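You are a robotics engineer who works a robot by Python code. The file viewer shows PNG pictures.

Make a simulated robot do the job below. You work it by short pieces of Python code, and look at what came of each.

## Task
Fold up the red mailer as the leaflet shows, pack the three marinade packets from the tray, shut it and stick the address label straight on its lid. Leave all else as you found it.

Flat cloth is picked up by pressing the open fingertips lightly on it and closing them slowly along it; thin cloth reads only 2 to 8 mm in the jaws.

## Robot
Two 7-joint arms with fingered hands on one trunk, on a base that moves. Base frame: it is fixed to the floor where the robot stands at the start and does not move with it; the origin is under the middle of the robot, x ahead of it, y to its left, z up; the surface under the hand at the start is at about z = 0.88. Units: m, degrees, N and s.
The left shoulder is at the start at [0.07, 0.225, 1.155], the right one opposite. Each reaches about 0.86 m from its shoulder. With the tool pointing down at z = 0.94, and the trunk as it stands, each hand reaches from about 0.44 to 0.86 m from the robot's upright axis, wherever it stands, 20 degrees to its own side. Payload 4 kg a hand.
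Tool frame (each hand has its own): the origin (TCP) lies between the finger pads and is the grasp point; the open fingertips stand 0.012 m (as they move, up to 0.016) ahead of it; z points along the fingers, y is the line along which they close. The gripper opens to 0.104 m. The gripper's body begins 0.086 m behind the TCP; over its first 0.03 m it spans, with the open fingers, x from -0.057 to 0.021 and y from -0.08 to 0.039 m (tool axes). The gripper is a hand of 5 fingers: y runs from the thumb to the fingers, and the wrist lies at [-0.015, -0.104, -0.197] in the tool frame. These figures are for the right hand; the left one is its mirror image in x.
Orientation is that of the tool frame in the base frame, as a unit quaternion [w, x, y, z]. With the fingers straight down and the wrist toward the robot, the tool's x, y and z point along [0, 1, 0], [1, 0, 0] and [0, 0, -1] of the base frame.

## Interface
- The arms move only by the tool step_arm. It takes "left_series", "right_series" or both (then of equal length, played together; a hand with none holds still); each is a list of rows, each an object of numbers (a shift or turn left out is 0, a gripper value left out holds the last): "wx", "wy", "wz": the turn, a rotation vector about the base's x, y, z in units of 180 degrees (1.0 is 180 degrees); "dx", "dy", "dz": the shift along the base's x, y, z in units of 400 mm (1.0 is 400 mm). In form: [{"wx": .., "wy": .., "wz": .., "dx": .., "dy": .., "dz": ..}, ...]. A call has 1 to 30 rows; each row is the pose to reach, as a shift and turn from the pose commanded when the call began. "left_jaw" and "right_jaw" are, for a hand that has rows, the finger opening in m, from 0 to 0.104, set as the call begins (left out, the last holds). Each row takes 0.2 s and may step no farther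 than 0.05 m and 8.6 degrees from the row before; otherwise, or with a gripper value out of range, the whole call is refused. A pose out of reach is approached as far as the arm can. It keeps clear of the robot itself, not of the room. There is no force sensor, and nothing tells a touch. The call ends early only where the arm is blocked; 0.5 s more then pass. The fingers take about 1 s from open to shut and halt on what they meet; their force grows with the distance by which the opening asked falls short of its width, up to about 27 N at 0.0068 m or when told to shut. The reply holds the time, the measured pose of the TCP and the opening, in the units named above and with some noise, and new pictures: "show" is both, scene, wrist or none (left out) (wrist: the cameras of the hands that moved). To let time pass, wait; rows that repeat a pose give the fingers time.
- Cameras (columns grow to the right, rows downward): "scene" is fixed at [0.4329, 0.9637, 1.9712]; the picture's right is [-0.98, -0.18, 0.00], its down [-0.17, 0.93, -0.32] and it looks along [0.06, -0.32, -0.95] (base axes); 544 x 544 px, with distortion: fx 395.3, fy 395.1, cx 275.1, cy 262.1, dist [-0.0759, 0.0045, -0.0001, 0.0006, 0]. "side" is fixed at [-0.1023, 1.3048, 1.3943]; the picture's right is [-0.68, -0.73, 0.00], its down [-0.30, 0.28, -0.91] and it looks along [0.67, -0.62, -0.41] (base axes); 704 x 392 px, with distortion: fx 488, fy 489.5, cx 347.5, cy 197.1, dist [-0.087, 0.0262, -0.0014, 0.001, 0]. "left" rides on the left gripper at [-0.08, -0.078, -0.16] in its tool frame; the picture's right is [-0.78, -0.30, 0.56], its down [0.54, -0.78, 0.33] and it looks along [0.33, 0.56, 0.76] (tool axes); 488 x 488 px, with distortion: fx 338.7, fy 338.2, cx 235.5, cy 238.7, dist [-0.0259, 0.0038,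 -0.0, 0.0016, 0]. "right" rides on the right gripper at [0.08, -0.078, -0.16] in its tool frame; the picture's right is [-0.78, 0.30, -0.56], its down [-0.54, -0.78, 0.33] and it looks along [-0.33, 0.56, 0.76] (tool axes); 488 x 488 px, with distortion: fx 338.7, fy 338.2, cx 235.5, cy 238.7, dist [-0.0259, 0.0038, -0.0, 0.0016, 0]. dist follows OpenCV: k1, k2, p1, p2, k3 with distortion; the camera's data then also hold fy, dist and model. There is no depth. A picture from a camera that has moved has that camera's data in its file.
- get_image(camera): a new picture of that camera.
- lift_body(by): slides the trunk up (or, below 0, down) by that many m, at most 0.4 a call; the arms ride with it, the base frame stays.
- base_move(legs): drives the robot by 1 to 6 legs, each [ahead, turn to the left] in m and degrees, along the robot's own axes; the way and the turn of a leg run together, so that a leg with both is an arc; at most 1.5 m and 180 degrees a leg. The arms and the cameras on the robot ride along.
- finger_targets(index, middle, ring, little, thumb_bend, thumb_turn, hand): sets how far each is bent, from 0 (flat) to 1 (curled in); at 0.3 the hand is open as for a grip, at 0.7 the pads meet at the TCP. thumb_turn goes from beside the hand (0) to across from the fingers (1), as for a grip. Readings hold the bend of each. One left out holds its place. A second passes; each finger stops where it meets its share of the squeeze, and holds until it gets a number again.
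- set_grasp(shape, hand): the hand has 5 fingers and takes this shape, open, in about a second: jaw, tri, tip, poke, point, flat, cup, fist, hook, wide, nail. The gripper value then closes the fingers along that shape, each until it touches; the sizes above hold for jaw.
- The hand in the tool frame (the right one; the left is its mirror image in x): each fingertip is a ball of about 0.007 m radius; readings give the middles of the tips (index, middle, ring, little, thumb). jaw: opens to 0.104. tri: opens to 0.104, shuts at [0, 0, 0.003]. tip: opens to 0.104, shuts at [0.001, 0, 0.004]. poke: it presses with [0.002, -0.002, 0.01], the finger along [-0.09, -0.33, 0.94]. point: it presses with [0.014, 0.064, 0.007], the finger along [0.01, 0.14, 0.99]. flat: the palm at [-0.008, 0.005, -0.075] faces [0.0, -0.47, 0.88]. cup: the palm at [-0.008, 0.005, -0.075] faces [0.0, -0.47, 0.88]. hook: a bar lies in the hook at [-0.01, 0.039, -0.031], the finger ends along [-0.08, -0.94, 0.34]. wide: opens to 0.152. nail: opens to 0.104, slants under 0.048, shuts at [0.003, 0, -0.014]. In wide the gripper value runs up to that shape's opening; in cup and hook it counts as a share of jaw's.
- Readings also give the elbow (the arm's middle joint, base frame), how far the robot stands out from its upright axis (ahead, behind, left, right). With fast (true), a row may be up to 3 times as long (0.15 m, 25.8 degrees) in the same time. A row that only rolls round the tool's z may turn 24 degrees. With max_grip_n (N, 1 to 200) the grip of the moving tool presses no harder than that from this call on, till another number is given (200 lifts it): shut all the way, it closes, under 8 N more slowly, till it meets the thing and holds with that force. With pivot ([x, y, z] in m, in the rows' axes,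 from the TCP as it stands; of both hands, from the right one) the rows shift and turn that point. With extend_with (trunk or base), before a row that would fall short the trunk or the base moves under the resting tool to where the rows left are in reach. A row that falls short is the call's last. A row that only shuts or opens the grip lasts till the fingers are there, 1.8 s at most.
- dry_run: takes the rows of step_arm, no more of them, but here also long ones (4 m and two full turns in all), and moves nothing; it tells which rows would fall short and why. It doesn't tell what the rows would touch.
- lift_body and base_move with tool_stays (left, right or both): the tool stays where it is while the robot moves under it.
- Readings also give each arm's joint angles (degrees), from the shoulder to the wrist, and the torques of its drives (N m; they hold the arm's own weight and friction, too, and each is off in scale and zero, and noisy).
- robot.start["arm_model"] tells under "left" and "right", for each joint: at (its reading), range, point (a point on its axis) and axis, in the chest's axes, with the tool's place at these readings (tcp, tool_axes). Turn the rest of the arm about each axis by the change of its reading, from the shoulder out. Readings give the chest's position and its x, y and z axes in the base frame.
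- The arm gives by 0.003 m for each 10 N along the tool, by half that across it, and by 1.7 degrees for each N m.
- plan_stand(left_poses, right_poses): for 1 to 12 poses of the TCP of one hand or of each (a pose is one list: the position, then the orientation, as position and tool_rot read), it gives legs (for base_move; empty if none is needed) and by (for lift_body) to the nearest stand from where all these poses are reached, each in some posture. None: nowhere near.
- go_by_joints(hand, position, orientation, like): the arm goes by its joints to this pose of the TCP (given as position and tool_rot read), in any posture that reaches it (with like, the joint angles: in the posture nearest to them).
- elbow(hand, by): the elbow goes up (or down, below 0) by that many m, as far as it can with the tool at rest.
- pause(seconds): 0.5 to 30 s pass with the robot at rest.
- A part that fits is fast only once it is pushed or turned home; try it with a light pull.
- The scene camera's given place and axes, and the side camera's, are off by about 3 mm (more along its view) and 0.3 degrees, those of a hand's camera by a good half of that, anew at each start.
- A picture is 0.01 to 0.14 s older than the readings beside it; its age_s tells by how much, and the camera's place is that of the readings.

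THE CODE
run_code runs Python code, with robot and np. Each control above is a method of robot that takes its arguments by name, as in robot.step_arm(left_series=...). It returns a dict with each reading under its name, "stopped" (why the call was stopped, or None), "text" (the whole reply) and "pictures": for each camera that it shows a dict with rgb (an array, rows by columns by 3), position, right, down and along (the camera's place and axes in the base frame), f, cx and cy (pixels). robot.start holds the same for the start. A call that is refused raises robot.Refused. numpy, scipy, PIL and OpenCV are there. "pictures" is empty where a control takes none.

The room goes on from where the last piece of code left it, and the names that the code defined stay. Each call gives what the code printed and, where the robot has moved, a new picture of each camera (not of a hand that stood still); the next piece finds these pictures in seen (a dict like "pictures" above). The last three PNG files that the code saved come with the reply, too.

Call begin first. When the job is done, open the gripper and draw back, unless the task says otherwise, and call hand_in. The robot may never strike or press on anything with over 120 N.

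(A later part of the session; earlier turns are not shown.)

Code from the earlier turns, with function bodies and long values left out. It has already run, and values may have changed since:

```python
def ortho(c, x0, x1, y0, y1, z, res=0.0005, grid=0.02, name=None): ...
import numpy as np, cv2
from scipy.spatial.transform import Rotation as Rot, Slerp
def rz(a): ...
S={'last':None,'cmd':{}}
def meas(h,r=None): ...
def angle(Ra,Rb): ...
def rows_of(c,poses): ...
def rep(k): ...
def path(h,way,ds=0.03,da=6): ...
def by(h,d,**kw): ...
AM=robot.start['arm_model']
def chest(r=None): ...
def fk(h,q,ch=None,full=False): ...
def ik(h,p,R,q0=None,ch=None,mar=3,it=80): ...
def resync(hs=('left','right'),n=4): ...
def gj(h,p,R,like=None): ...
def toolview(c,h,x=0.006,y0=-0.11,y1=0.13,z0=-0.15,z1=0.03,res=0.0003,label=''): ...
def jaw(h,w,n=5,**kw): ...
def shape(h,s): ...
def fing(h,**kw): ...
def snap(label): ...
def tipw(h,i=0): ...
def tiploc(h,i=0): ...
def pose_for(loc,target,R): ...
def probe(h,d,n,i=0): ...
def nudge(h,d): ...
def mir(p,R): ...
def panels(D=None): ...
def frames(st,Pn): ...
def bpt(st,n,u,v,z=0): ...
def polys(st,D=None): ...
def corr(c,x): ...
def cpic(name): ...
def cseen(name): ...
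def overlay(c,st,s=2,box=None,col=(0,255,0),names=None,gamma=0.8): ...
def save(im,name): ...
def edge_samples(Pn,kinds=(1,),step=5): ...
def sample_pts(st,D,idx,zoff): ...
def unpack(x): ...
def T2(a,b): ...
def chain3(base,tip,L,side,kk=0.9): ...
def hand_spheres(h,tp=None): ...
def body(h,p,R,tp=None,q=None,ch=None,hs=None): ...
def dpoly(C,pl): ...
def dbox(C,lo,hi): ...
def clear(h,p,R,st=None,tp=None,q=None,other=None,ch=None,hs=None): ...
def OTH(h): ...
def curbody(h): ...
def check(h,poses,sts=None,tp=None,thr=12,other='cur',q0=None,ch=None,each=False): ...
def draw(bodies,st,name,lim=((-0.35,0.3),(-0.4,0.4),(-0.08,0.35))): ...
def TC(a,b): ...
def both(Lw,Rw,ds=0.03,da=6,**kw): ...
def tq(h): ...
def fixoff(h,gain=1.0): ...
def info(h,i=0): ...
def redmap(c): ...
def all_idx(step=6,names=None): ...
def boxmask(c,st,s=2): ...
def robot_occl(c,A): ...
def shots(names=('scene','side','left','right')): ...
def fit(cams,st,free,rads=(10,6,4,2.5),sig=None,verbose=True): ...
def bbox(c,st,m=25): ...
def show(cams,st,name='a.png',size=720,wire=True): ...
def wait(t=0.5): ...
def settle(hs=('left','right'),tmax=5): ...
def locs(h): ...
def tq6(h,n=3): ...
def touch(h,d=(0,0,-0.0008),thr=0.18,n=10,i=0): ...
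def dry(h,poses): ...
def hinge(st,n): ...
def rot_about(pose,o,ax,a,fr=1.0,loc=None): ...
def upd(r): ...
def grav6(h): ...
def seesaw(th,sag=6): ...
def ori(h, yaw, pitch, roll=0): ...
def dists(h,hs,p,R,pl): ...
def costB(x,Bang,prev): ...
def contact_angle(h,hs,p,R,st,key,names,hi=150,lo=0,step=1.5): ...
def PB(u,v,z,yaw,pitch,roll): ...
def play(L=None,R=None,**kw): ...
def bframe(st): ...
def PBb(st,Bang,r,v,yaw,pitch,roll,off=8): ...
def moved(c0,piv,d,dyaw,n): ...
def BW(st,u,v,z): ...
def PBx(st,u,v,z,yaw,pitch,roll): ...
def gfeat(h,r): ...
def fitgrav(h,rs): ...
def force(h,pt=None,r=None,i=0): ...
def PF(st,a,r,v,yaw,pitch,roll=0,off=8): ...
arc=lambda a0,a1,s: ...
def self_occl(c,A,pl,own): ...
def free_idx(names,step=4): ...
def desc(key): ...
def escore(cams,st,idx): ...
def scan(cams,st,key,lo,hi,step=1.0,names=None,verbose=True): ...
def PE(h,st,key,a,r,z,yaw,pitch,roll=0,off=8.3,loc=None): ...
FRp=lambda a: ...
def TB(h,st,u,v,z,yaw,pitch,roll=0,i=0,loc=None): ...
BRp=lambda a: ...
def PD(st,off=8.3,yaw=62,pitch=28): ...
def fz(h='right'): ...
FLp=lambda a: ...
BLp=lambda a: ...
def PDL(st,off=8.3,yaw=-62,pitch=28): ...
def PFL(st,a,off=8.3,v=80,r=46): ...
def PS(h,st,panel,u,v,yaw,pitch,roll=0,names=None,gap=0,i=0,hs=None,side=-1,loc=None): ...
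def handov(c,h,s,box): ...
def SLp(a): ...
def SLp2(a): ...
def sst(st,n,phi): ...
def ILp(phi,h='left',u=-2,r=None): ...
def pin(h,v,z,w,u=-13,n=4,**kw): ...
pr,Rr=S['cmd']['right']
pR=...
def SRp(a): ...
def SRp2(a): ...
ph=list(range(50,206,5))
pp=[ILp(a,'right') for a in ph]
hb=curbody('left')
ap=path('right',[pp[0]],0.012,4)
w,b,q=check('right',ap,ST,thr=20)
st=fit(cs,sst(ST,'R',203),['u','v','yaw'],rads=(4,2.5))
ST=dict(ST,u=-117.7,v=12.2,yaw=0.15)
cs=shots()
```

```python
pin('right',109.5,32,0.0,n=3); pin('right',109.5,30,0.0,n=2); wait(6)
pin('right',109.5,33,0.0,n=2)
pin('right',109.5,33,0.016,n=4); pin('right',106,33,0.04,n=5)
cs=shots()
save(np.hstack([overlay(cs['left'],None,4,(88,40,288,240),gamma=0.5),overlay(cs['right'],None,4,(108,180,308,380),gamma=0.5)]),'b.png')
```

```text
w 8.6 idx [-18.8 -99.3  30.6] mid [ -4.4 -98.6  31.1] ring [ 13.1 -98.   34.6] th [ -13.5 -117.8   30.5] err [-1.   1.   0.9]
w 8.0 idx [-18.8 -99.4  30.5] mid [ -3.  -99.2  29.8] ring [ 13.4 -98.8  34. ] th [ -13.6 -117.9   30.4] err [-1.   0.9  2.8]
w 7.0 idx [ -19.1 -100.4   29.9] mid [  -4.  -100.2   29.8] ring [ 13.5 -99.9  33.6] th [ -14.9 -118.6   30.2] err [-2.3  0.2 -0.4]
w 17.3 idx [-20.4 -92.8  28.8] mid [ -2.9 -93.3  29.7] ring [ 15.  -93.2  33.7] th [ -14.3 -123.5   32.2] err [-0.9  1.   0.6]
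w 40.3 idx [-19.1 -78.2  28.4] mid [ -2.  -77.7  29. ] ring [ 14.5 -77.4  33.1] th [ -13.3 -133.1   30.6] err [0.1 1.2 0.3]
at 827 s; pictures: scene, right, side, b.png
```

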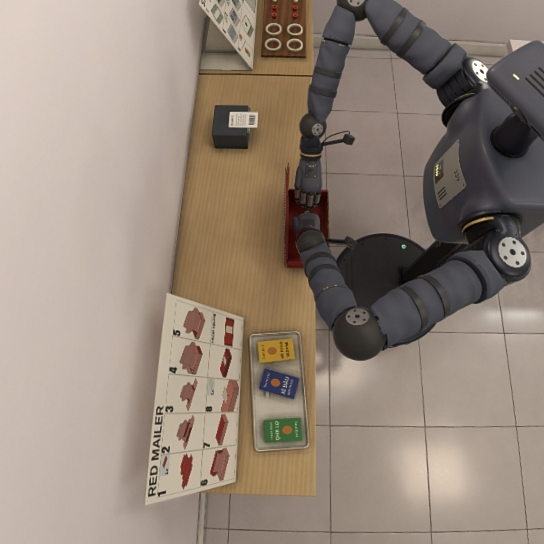

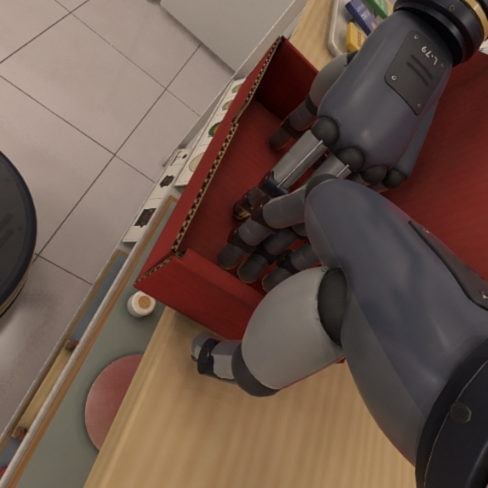

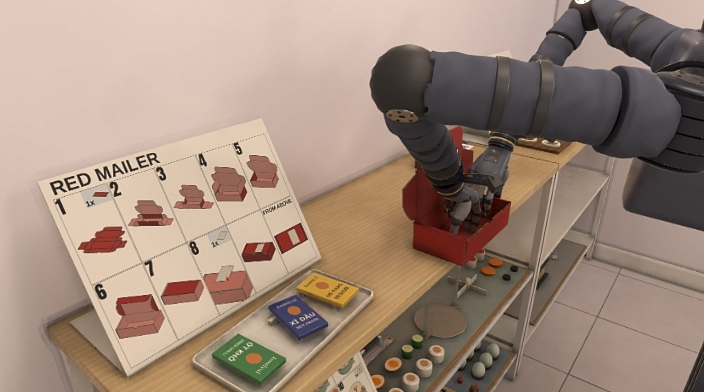

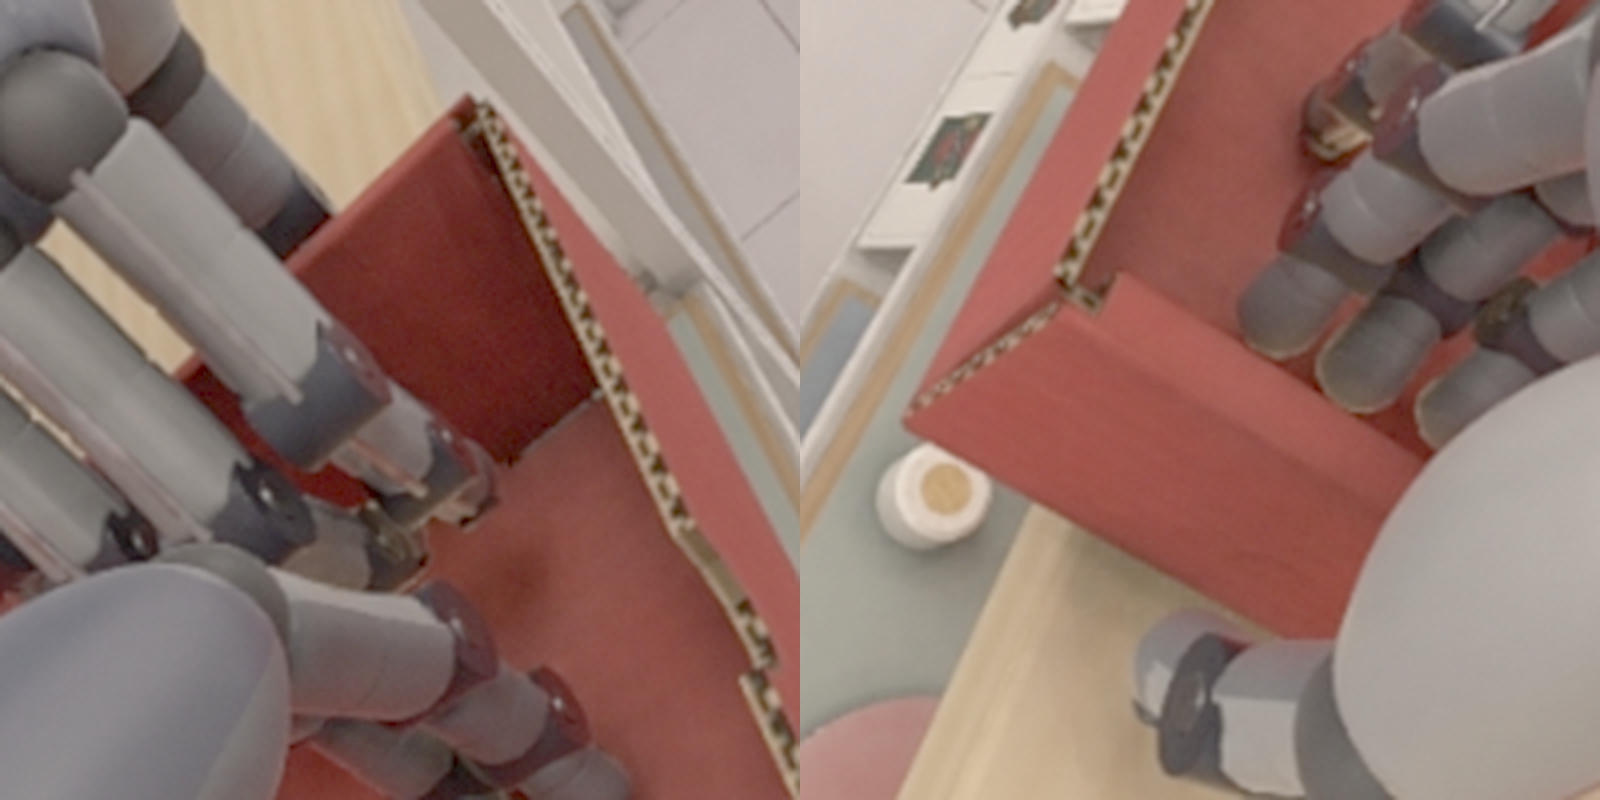

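```python
ST=dict(ST,SR=92,PR=89,IR=89,FR=90,BR=90,SL=92,PL=89,IL=89)
pin('right',109,38,0.02,n=3); pin('right',109,38,0.0,n=5,max_grip_n=12)
pl,Rl=S['cmd']['left']
pL=path('left',[(pl+[0,0,0.014],Rl),(pl+[-0.008,0,0.03],Rl),(pl+[-0.012,0.005,0.095],Rl),(np.array([-0.15,0.20,0.12]),ori('left',-60,5)),(np.array([-0.12,0.30,0.13]),ori('left',-30,5))],0.015,4)
check('left',pL,ST); play(L=pL)
by('right',(0,0,0.0015),quiet=True); by('right',(0.047,0,0),ds=0.006); by('right',(0,0,-0.002),quiet=True)
ST=dict(ST,u=ST['u']+47)
jaw('right',0.04); 
pr,Rr=S['cmd']['right']
pR=path('right',[(pr+[0,0,0.06],Rr),(np.array([-0.16,-0.19,0.12]),ori('right',62,22))],0.012,4); check('right',pR,ST); play(R=pR)
cs=shots(); st=fit(cs,ST,['u','v','yaw','SL','SR','B','LID','DL','DR'],rads=(8,6,4,2.5)); st=scan(cs,st,'F',75,105,names=['F']); show(cs,st)
```

```text
w 22.0 idx [-19.6 -93.5  34.4] mid [ -2.5 -90.6  34.2] ring [ 14.4 -88.5  37.4] th [ -14.4 -119.8   36.7] err [-1.   1.8 -0.3]
w 11.7 idx [-20.3 -98.3  35.6] mid [ -3.1 -98.1  35.2] ring [ 13.6 -98.7  36.9] th [ -14.3 -118.8   35.3] err [-0.9  1.8 -0.4]
left ik 0.0178 q [-21 136 -17 131 -59 -10 169] {'table': (8.8, 'iT', 0), 'base': (5.7, 'iT', 0), 'other': (25.6, 'm2/m1', 5)}
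left p [-121.4  298.6  129.7] err [-1.4 -1.4 -0.3] ang [-3.2 -0.  -7.6] w 0.0737 q [  98   94 -111  127  -92   36  174]
FELL SHORT left [-0.0014 -0.0014 -0.0003]
Traceback (most recent call last):
  File "code128", line 5, in <module>
    check('left',pL,ST); play(L=pL)
                         ~~~~^^^^^^
  File "code49", line 11, in play
    print('FELL SHORT',h,(p-S['cmd'][h][0])); raise RuntimeError('short')
                                              ^^^^^^^^^^^^^^^^^^^^^^^^^^^
RuntimeError: short
at 838 s; pictures: scene, right, left, side
```

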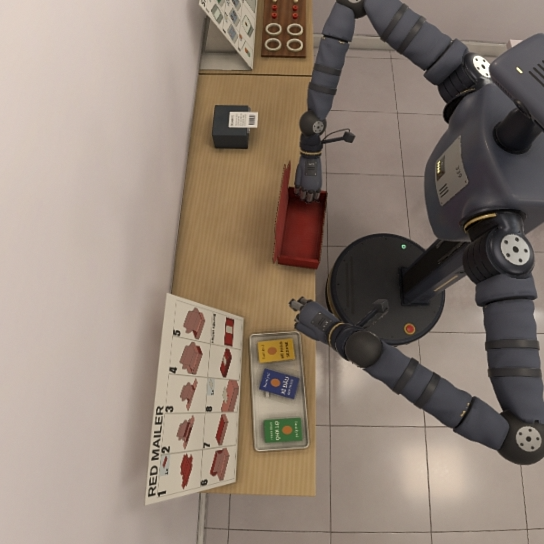

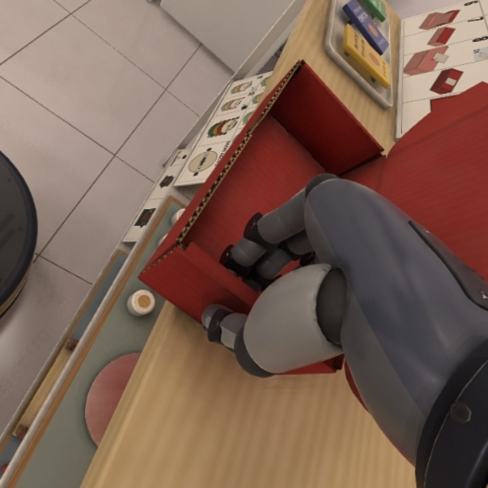

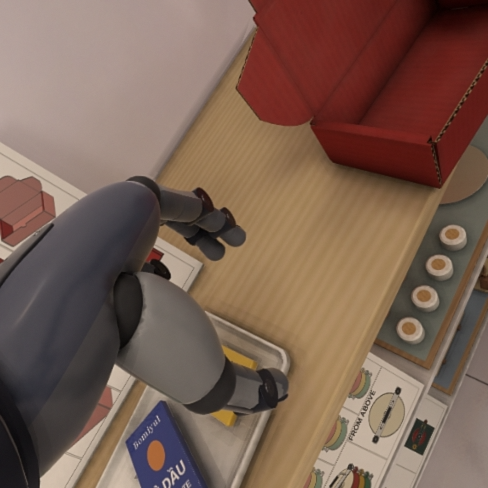

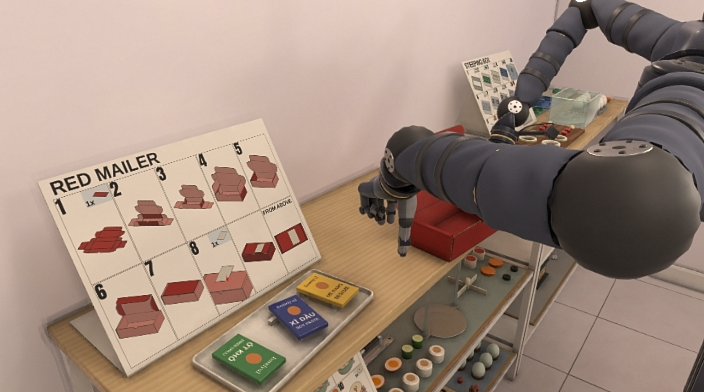

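```python
resync(('left',),1)
cs=shots(); st=fit(cs,dict(ST,yaw=-6,u=-106),['u','v','yaw','B','LID'],rads=(14,10,6,4,2.5)); 
print(np.round(AM['left']['range']))
pr,Rr=S['cmd']['right']
Rb,tb=bframe(st); tgt=dict(st,u=-70,v=10,yaw=0); Rb2,tb2=bframe(tgt)
p2=Rb2@Rb.T@(pr-tb)+tb2; R2=Rb2@Rb.T@Rr
pth=path('right',[(pr+[0,0,0.0015],Rr),(p2+[0,0,0.0015],R2),(p2+[0,0,-0.0005],R2)],0.006,1.5)
print(np.round((p2-pr)*1000,1)); check('right',pth[-1:],tgt); dry('right',pth); show(cs,st)
```

```text
left [-0.1212  0.2986  0.1296] sd [0. 0. 0.]
fit [(94, 0.4), (82, 1.82), (69, 0.45), (106, 0.68)] u=-104.5(0.3) v=13.0(0.3) yaw=-6.8(0.2) B=81.8(1.2) LID=7.4(2.0)
[[ -66.  170.]
 [ -23.  147.]
 [-147.  147.]
 [   2.  144.]
 [-164.  164.]
 [-115.  115.]
 [-172.  172.]]
[47.6 -5.2 -0. ]
right ik 0.0 q [ 103   34 -136  100  -35   29  103] {'FR': (-0.5, 'iT', 0), 'BR': (1.7, 'rT', 0), 'SR': (1.4, 'iT', 0), 'PR': (-1.3, 'l3', 0), 'IR': (-6.0, 'iT', 0)}
dry: every row is in reach
right fingertips at the last pose, as now bent (base frame): [[0.456, 0.378, 0.915], [0.473, 0.381, 0.915], [0.488, 0.385, 0.918], [0.504, 0.389, 0.93], [0.467, 0.36, 0.916]]
at 839 s; pictures: scene, side, a.png
```

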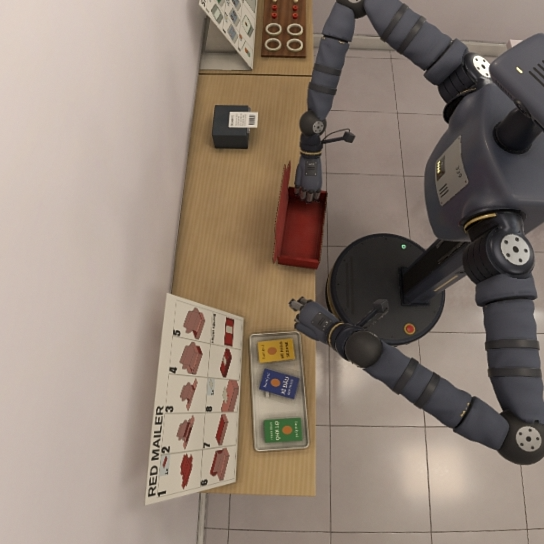

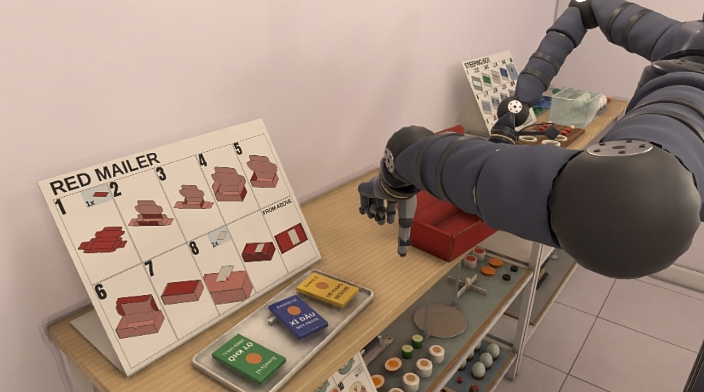

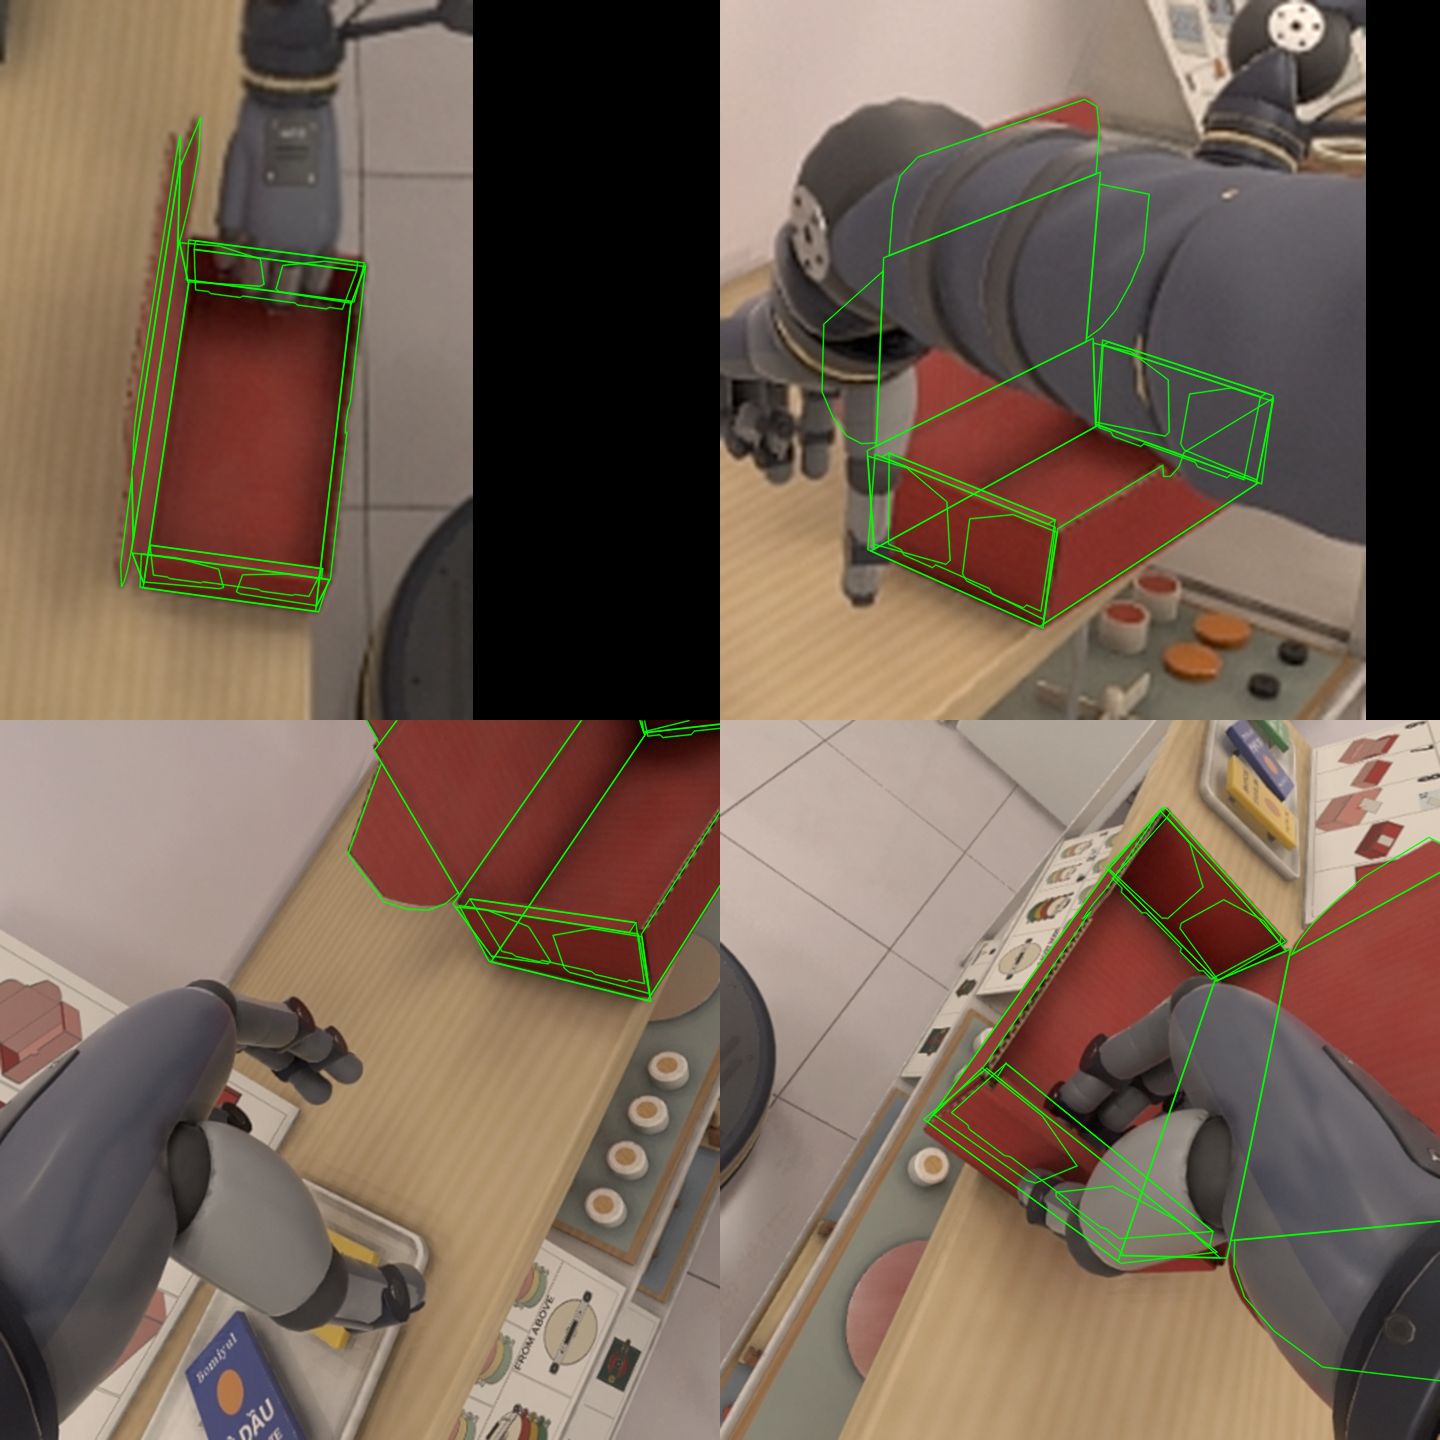

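```python
play(R=pth); ST=dict(tgt,B=84,LID=4)
jaw('right',0.02); jaw('right',0.04)
pr,Rr=S['cmd']['right']
pR=path('right',[(pr+[0,0,0.06],Rr),(np.array([-0.15,-0.19,0.12]),ori('right',70,22))],0.012,4); w,b,q=check('right',pR,ST); dry('right',pR)
play(R=pR)
cs=shots(); st=fit(cs,ST,['u','v','yaw','B','LID'],rads=(14,10,6,4)); st=fit(cs,st,['u','v','yaw','SL','SR','B','LID','DL','DR','T'],rads=(4,2.5)); st=scan(cs,st,'F',75,105,names=['F']); show(cs,st)
```

```text
right p [ -81.5 -101.5   38.5] err [1.3 0.6 1. ] ang [-0.1  0.2  0.1] w 0.0101 q [ 100   36 -132  100  -41   31  108]
right ik 0.0002 q [ 109   80 -136  126  -39   21  105] {'PR': (11.7, 'iT', 1), 'IR': (11.4, 'iT', 0)}
dry: every row is in reach
right fingertips at the last pose, as now bent (base frame): [[0.41, 0.302, 1.007], [0.426, 0.298, 1.007], [0.442, 0.293, 1.011], [0.456, 0.288, 1.023], [0.405, 0.25, 0.987]]
right p [-153.8 -189.5  120.7] err [-3.8  0.5  0.7] ang [ 0.1 -0.2 -0. ] w 0.0398 q [ 102   81 -127  127  -45   23  111]
fit [(124, 1.17), (93, 1.58), (77, 0.71), (220, 0.17)] u=-71.3(0.2) v=7.3(0.4) yaw=0.5(0.2) B=81.8(1.2) LID=6.7(1.8)
fit [(120, 0.84), (92, 1.41), (79, 0.54), (220, 0.23)] u=-71.4(0.2) v=8.1(0.5) yaw=0.4(0.2) SL=92.3(1.1) SR=89.9(0.8) B=80.7(1.4) LID=8.0(2.1) DL=3.9(2.0) DR=8.3(30.0) T=-0.0(4.6)
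scan F 88.0 peak 18.4 med 0.5 [(89.0, 4.0), (87.0, 1.4), (88.0, 6.2), (88.0, 10.2)]
at 849 s; pictures: scene, right, side, a.png
```

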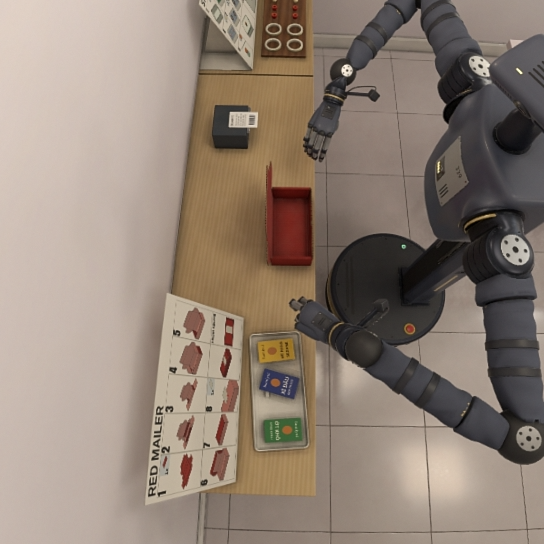

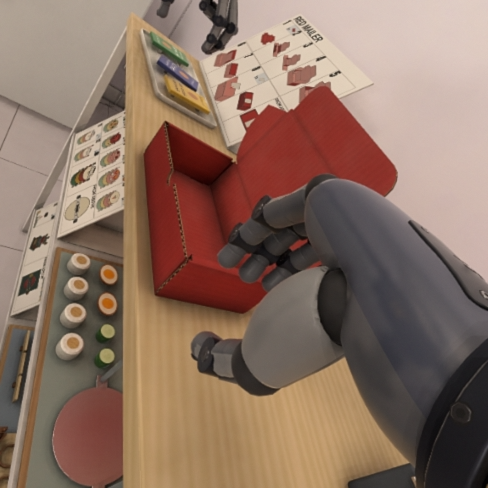

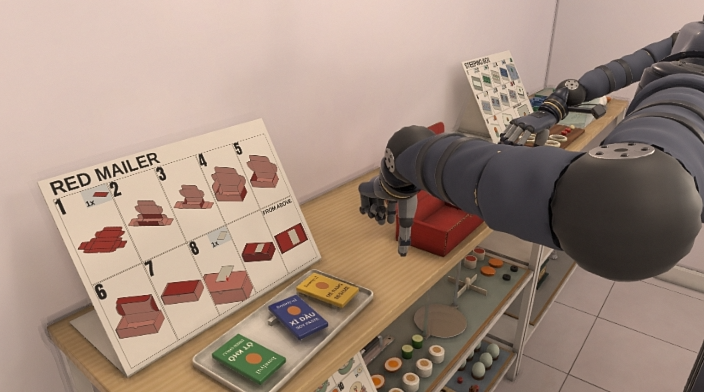

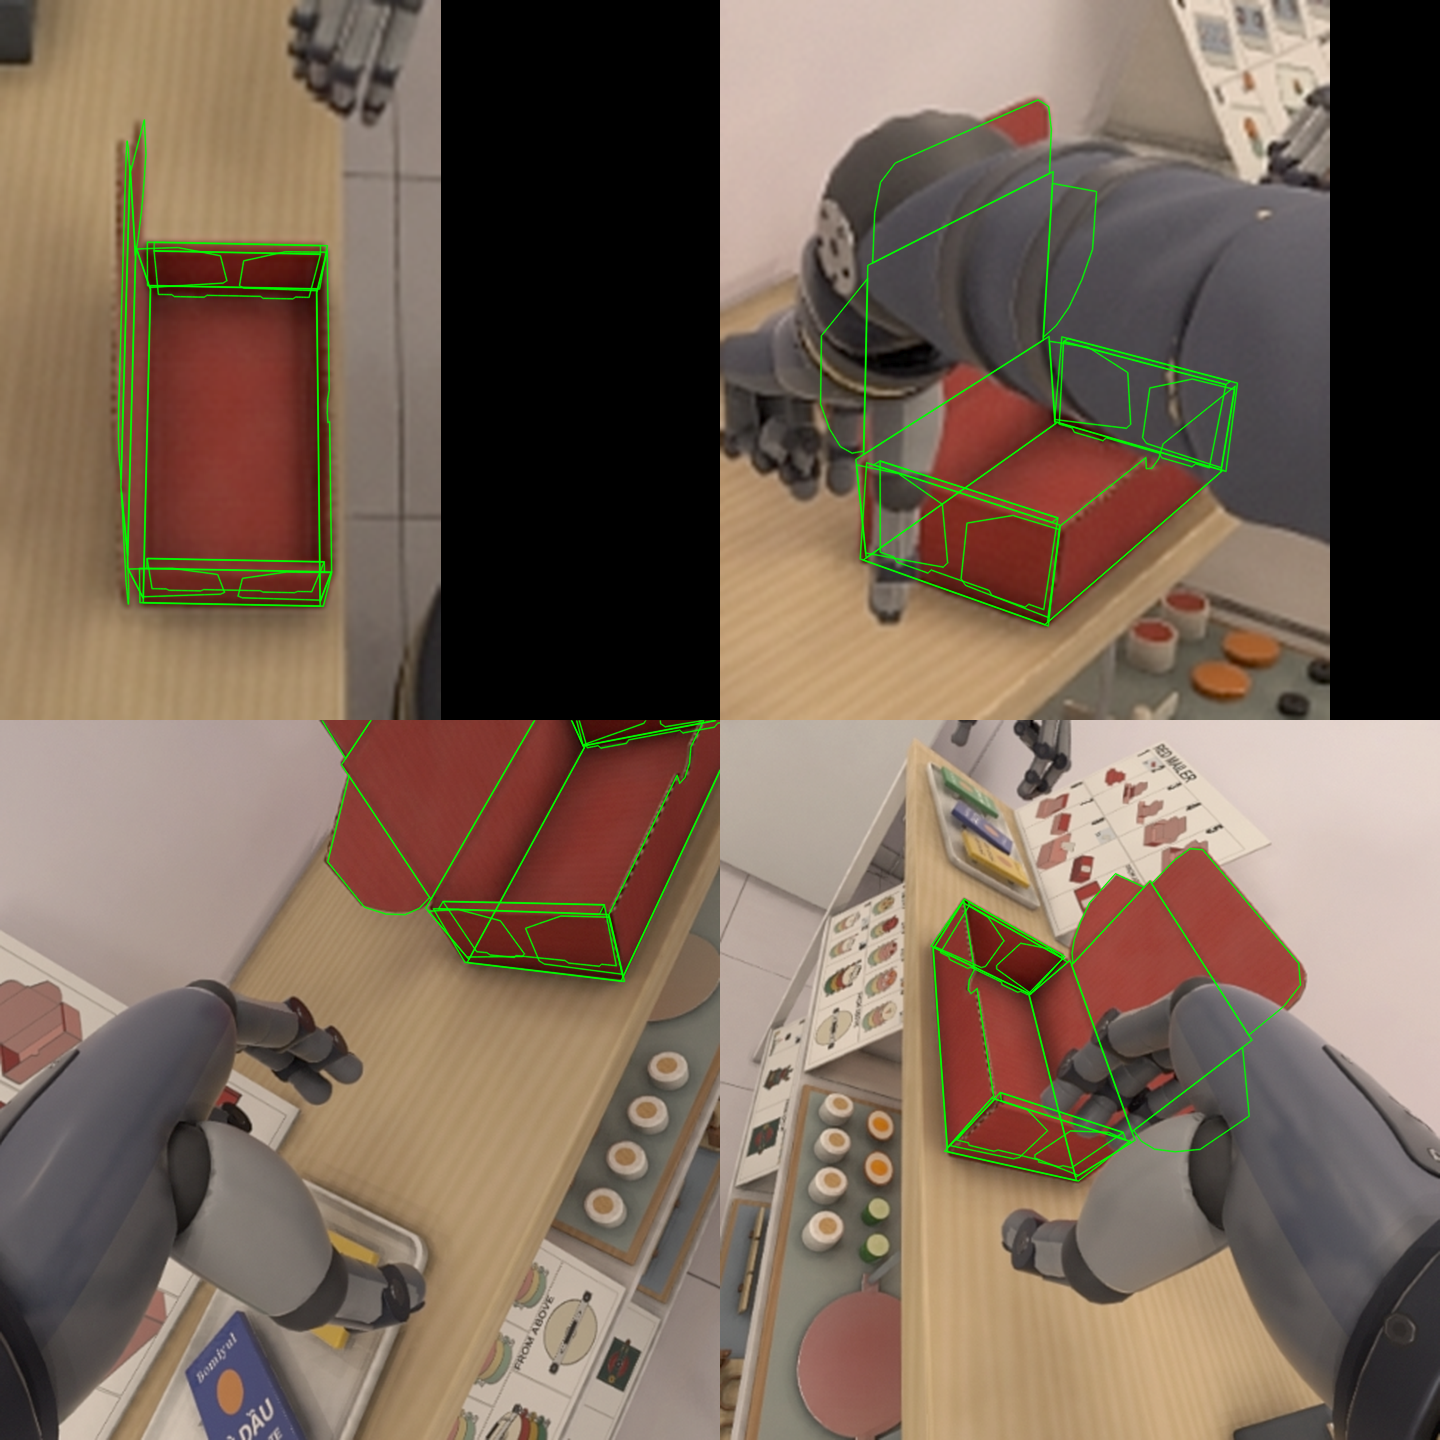

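```python
ST=dict(st,B=83,LID=5.5,SL=91.5,SR=91.5,DL=2)
pA=np.array([-0.17,0.46,0.20]); RA=ori('left',-50,10)
pth=path('left',[(np.array([-0.15,0.36,0.17]),ori('left',-52,10)),(pA,RA)],0.02,4); check('left',pth,ST); dry('left',pth)
for q0 in ([0,60,-30,110,40,-20,0],[20,50,-40,100,80,-40,-30]):
    for (p,R) in ((pA,RA),(np.array([-0.03,0.46,0.02]),ori('left',0,0)),(BW(ST,0,0,12),ori('left',-90,0))):
        q,e=ik('left',p,R,q0); print(np.round(q).astype(int),round(e,4))
```

```text
left ik 0.0 q [ 106  109 -102  105  -55   68  121] {}
dry: left hand would fall short: row 1 (row 1: joint 7 at its end (1 is at the shoulder); short by 0.02 m and 5.0 degrees; another posture of the arm reaches the last pose; with extend_with the robot looks for a place from which the rows are in reach)
left fingertips at the last pose, as now bent (base frame): [[0.331, 0.883, 1.083], [0.34, 0.897, 1.084], [0.3, 0.943, 1.135], [0.304, 0.953, 1.142], [0.263, 0.94, 1.071]]
[ 52 111 -65 105 147 -54 -75] 0.0
[  6  69 -17  97  58 -48  18] 0.0
[ 51  29 -66  95  78 -63 -37] 0.0
[ 34 115 -56 105 158 -50 -84] 0.0
[ 11  73 -26  97  59 -44  21] 0.0
[ 45  27 -58  95  73 -70 -39] 0.0
at 849 s; pictures: scene, side
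```

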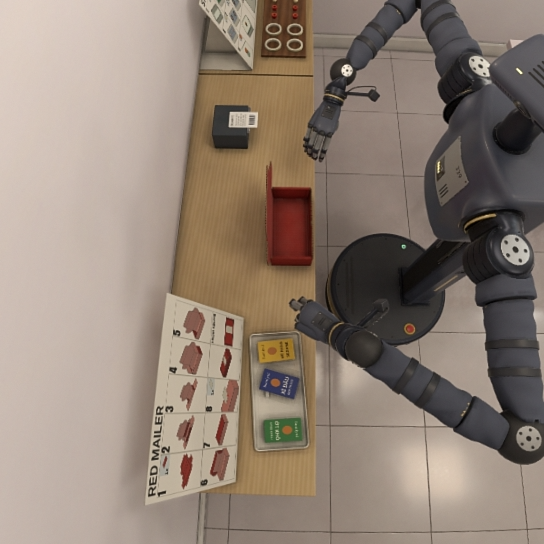

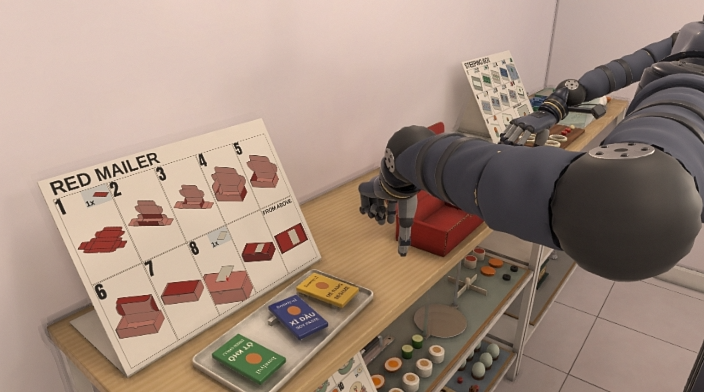

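```python
pl,Rl=S['cmd']['left']
pth=path('left',[(pl,Rl@rz(0)),],0.02,4)
ax=fk('left',S['last']['left_joint angles'],None,True)[3][6]; w7=fk('left',S['last']['left_joint angles'],None,True)[2][6]
Rq=Rot.from_rotvec(-ax*np.radians(18)).as_matrix()
p1=w7+Rq@(pl-w7); R1=Rq@Rl
pth=path('left',[(p1,R1),(pA,RA)],0.02,4); print(np.round(p1*1000)); check('left',pth,ST); dry('left',pth)
def jsim(h,qa,qb,st=None,n=20):
    best={}; P=[]
    for t in np.linspace(0,1,n):
        q=np.array(qa)*(1-t)+np.array(qb)*t; p,R=fk(h,q); P.append(p)
        for a,b in clear(h,p,R,st,q=q,other=curbody(OTH(h))).items():
            if a not in best or b[0]<best[a][0]: best[a]=b
    print(np.round(np.min(P,0)*1000),np.round(np.max(P,0)*1000),{a:b for a,b in best.items() if b[0]<90})
qa,_=ik('left',pA,RA)
pB=np.array([-0.10,0.48,0.20]); RB=ori('left',0,15); qb,e=ik('left',pB,RB,[0,80,-25,110,70,-30,10]); print(np.round(qa),np.round(qb),e)
jsim('left',qa,qb,ST)
```

```text
[-115.  309.  127.]
left ik 0.001 q [ 107  109 -102  105  -55   68  121] {}
dry: left hand would fall short: row 1, 2, 3, 4, 5 (row 1: joint 7 at its end (1 is at the shoulder); short by 0.003 m and 8.0 degrees; another posture of the arm reaches the last pose; with extend_with the robot looks for a place from which the rows are in reach)
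left fingertips at the last pose, as now bent (base frame): [[0.331, 0.883, 1.083], [0.34, 0.897, 1.084], [0.3, 0.943, 1.135], [0.304, 0.953, 1.142], [0.263, 0.94, 1.071]]
[ 106.  109. -101.  105.  -55.   68.  120.] [ 23. 120. -49. 120.  59.  -9.  50.] 1.932402328290304e-05
[-170.  425.  200.] [-76. 481. 292.] {}
at 849 s; pictures: scene, side
```

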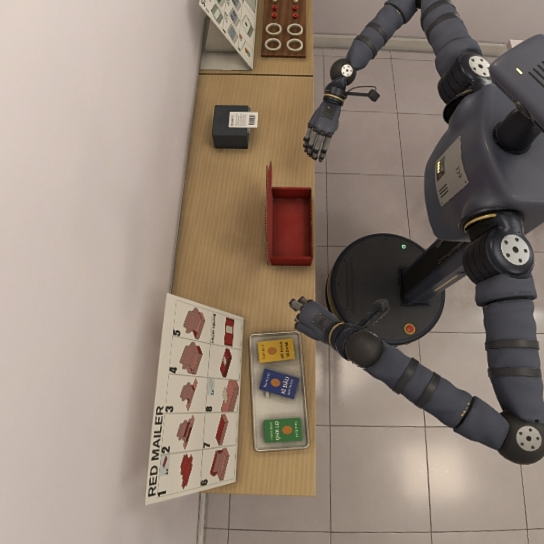

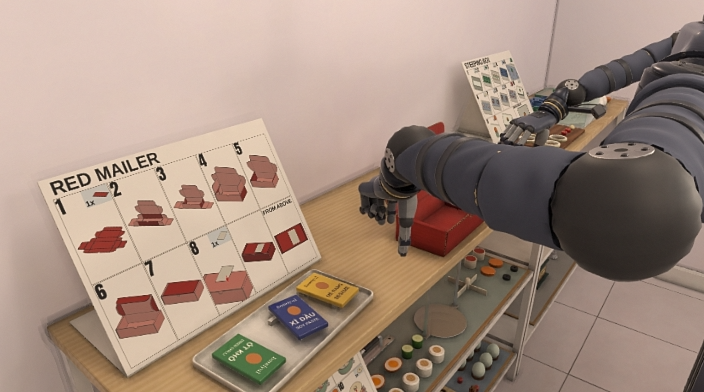

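```python
for a in (0,-4,4):
    Rq=Rot.from_rotvec(ax*np.radians(a)).as_matrix()
    r=robot.dry_run(left_series=rows_of(S['cmd']['left'],[(w7+Rq@(pl-w7),Rq@Rl)])); print(a,r['text'][:420]); print()
print(S['last']['left_joint angles']); print(meas('left')[0],angle(meas('left')[1],Rl))
jsim('left',S['last']['left_joint angles'],qb,ST)
```

```text
0 left hand would fall short: row 1 (row 1: joint 7 at its end (1 is at the shoulder); short by 0.0 m and 8.0 degrees; another posture of the arm reaches the last pose; with extend_with the robot looks for a place from which the rows are in reach)
left fingertips at the last pose, as now bent (base frame): [[0.408, 0.738, 1.01], [0.414, 0.754, 1.01], [0.369, 0.79, 1.065], [0.372, 0.801, 1.072], [0.329, 0.779, 1.004]]

-4 left hand would fall short: row 1 (row 1: joint 7 at its end (1 is at the shoulder); short by 0.003 m and 8.0 degrees; another posture of the arm reaches the last pose; with extend_with the robot looks for a place from which the rows are in reach)
left fingertips at the last pose, as now bent (base frame): [[0.408, 0.738, 1.009], [0.415, 0.754, 1.01], [0.37, 0.79, 1.065], [0.372, 0.801, 1.073], [0.331, 0.784, 1.003]]

4 left hand would fall short: row 1 (row 1: joint 7 at its end (1 is at the shoulder); short by 0.002 m and 11.0 degrees; another posture of the arm reaches the last pose; with extend_with the robot looks for a place from which the rows are in reach)
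left fingertips at the last pose, as now bent (base frame): [[0.409, 0.737, 1.011], [0.414, 0.753, 1.01], [0.368, 0.79, 1.064], [0.37, 0.801, 1.071], [0.328, 0.774, 1.005]

[97.8, 93.6, -111.0, 127.0, -91.2, 36.1, 173.5]
[-0.1231  0.2987  0.1296] 1.558814582827456e-14
[-132.  287.  132.] [-88. 480. 212.] {}
at 849 s; pictures: scene, side
```

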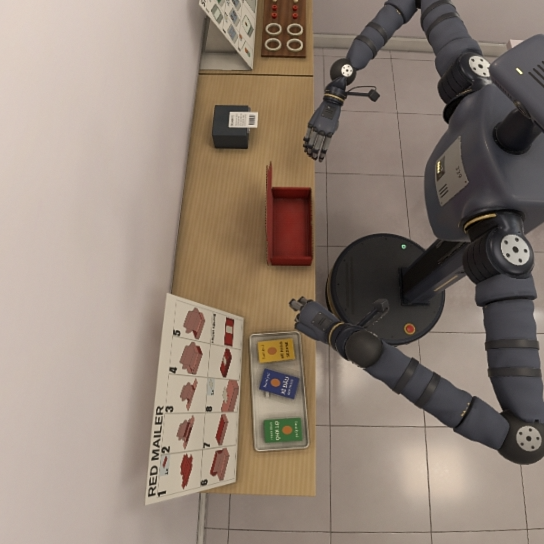

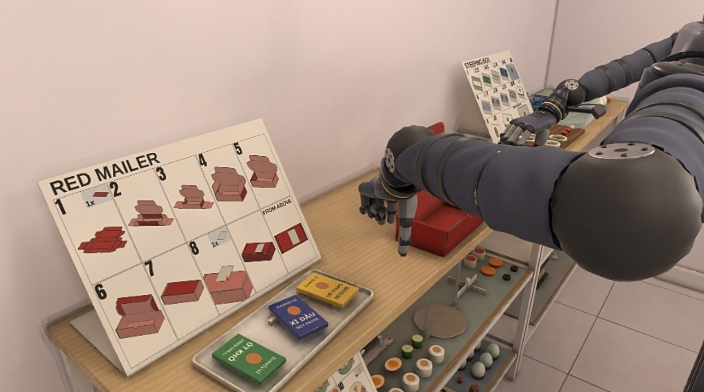

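```python
gj('left',pB,RB,like=[float(x) for x in qb]); rep('left')
shape('left','jaw'); settle(('left',))
cs=shots()
ortho(cs['scene'],-0.14,0.06,0.30,0.64,0.02,res=0.0004,name='b.png')
```

```text
left p [-99.9 479.8 198.9] err [ 0.1 -0.2 -1.1] ang [-0.3 -0.1  0.1] w 0.0737 q [ 24 120 -49 121  58  -9  51]
left p [-99.9 479.8 198.9] err [ 0.1 -0.2 -1.1] ang [-0.3 -0.1  0.1] w 0.0737 q [ 24 120 -49 121  58  -9  51]
at 854 s; pictures: scene, left, side, b.png
```

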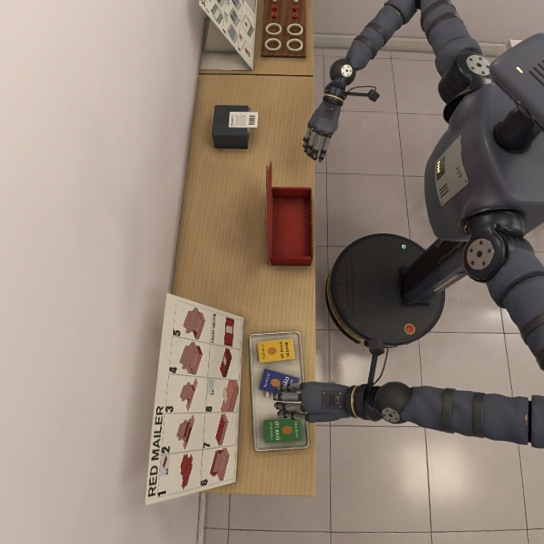

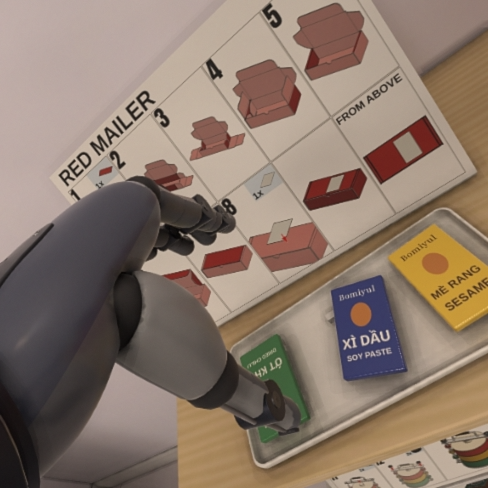

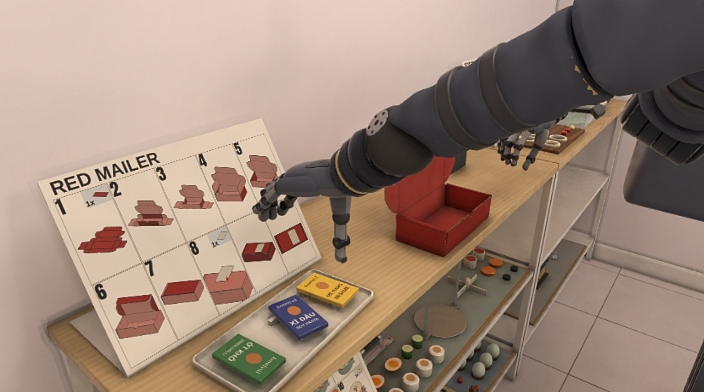

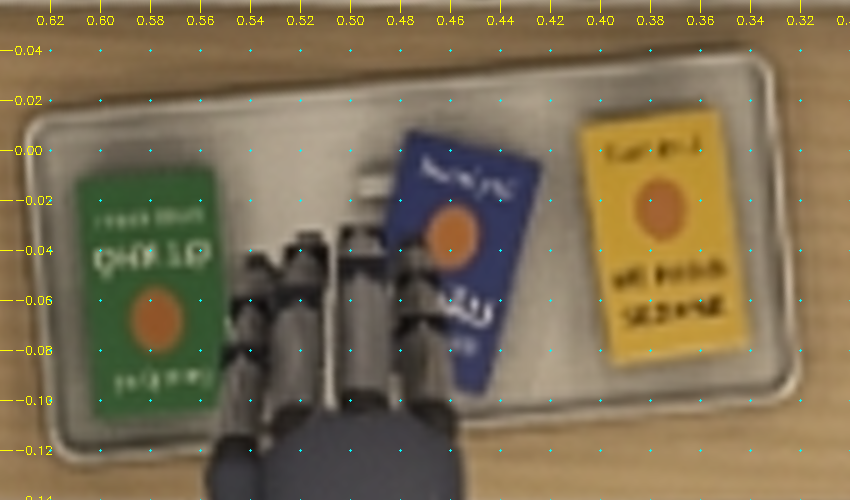

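```python
V1=cs['left']; S1=cs['side']; SC1=cs['scene']
p,R=np.array([-0.10,0.56,0.10]),ori('left',0,5)
pth=path('left',[(p,R)],0.025,4); w,b,q=check('left',pth,ST,thr=30); play(L=pth); wait(0.5); V2=cpic('left')
p,R=np.array([-0.16,0.50,0.055]),ori('left',-10,22)
pth=path('left',[(p,R)],0.02,4); w,b,q=check('left',pth,ST,thr=30)
if min(v[0] for v in b.values())>20: play(L=pth); wait(0.5)
V3=cpic('left')
save(np.hstack([overlay(V2,None,2,(88,88,488,488),gamma=0.9),overlay(V3,None,2,(88,88,488,488),gamma=0.9)]),'a.png')
save(overlay(cpic('side'),None,6,(180,255,390,392),gamma=0.9),'b.png')
```

```text
left ik 0.0001 q [-19 122 -36 100  62  12  54] {}
left p [-100.2  560.5  100.7] err [-0.2  0.5  0.7] ang [ 0.3 -0.4 -0.1] w 0.0975 q [-18 121 -36 100  61  11  54]
left ik 0.0002 q [ 36 107 -88 110  75  21   8] {}
left p [-158.1  499.8   55.1] err [ 1.9 -0.2  0.1] ang [-0.2 -0.2  0. ] w 0.0975 q [ 30 107 -84 110  78  24   7]
at 862 s; pictures: scene, left, side, a.png, b.png
```

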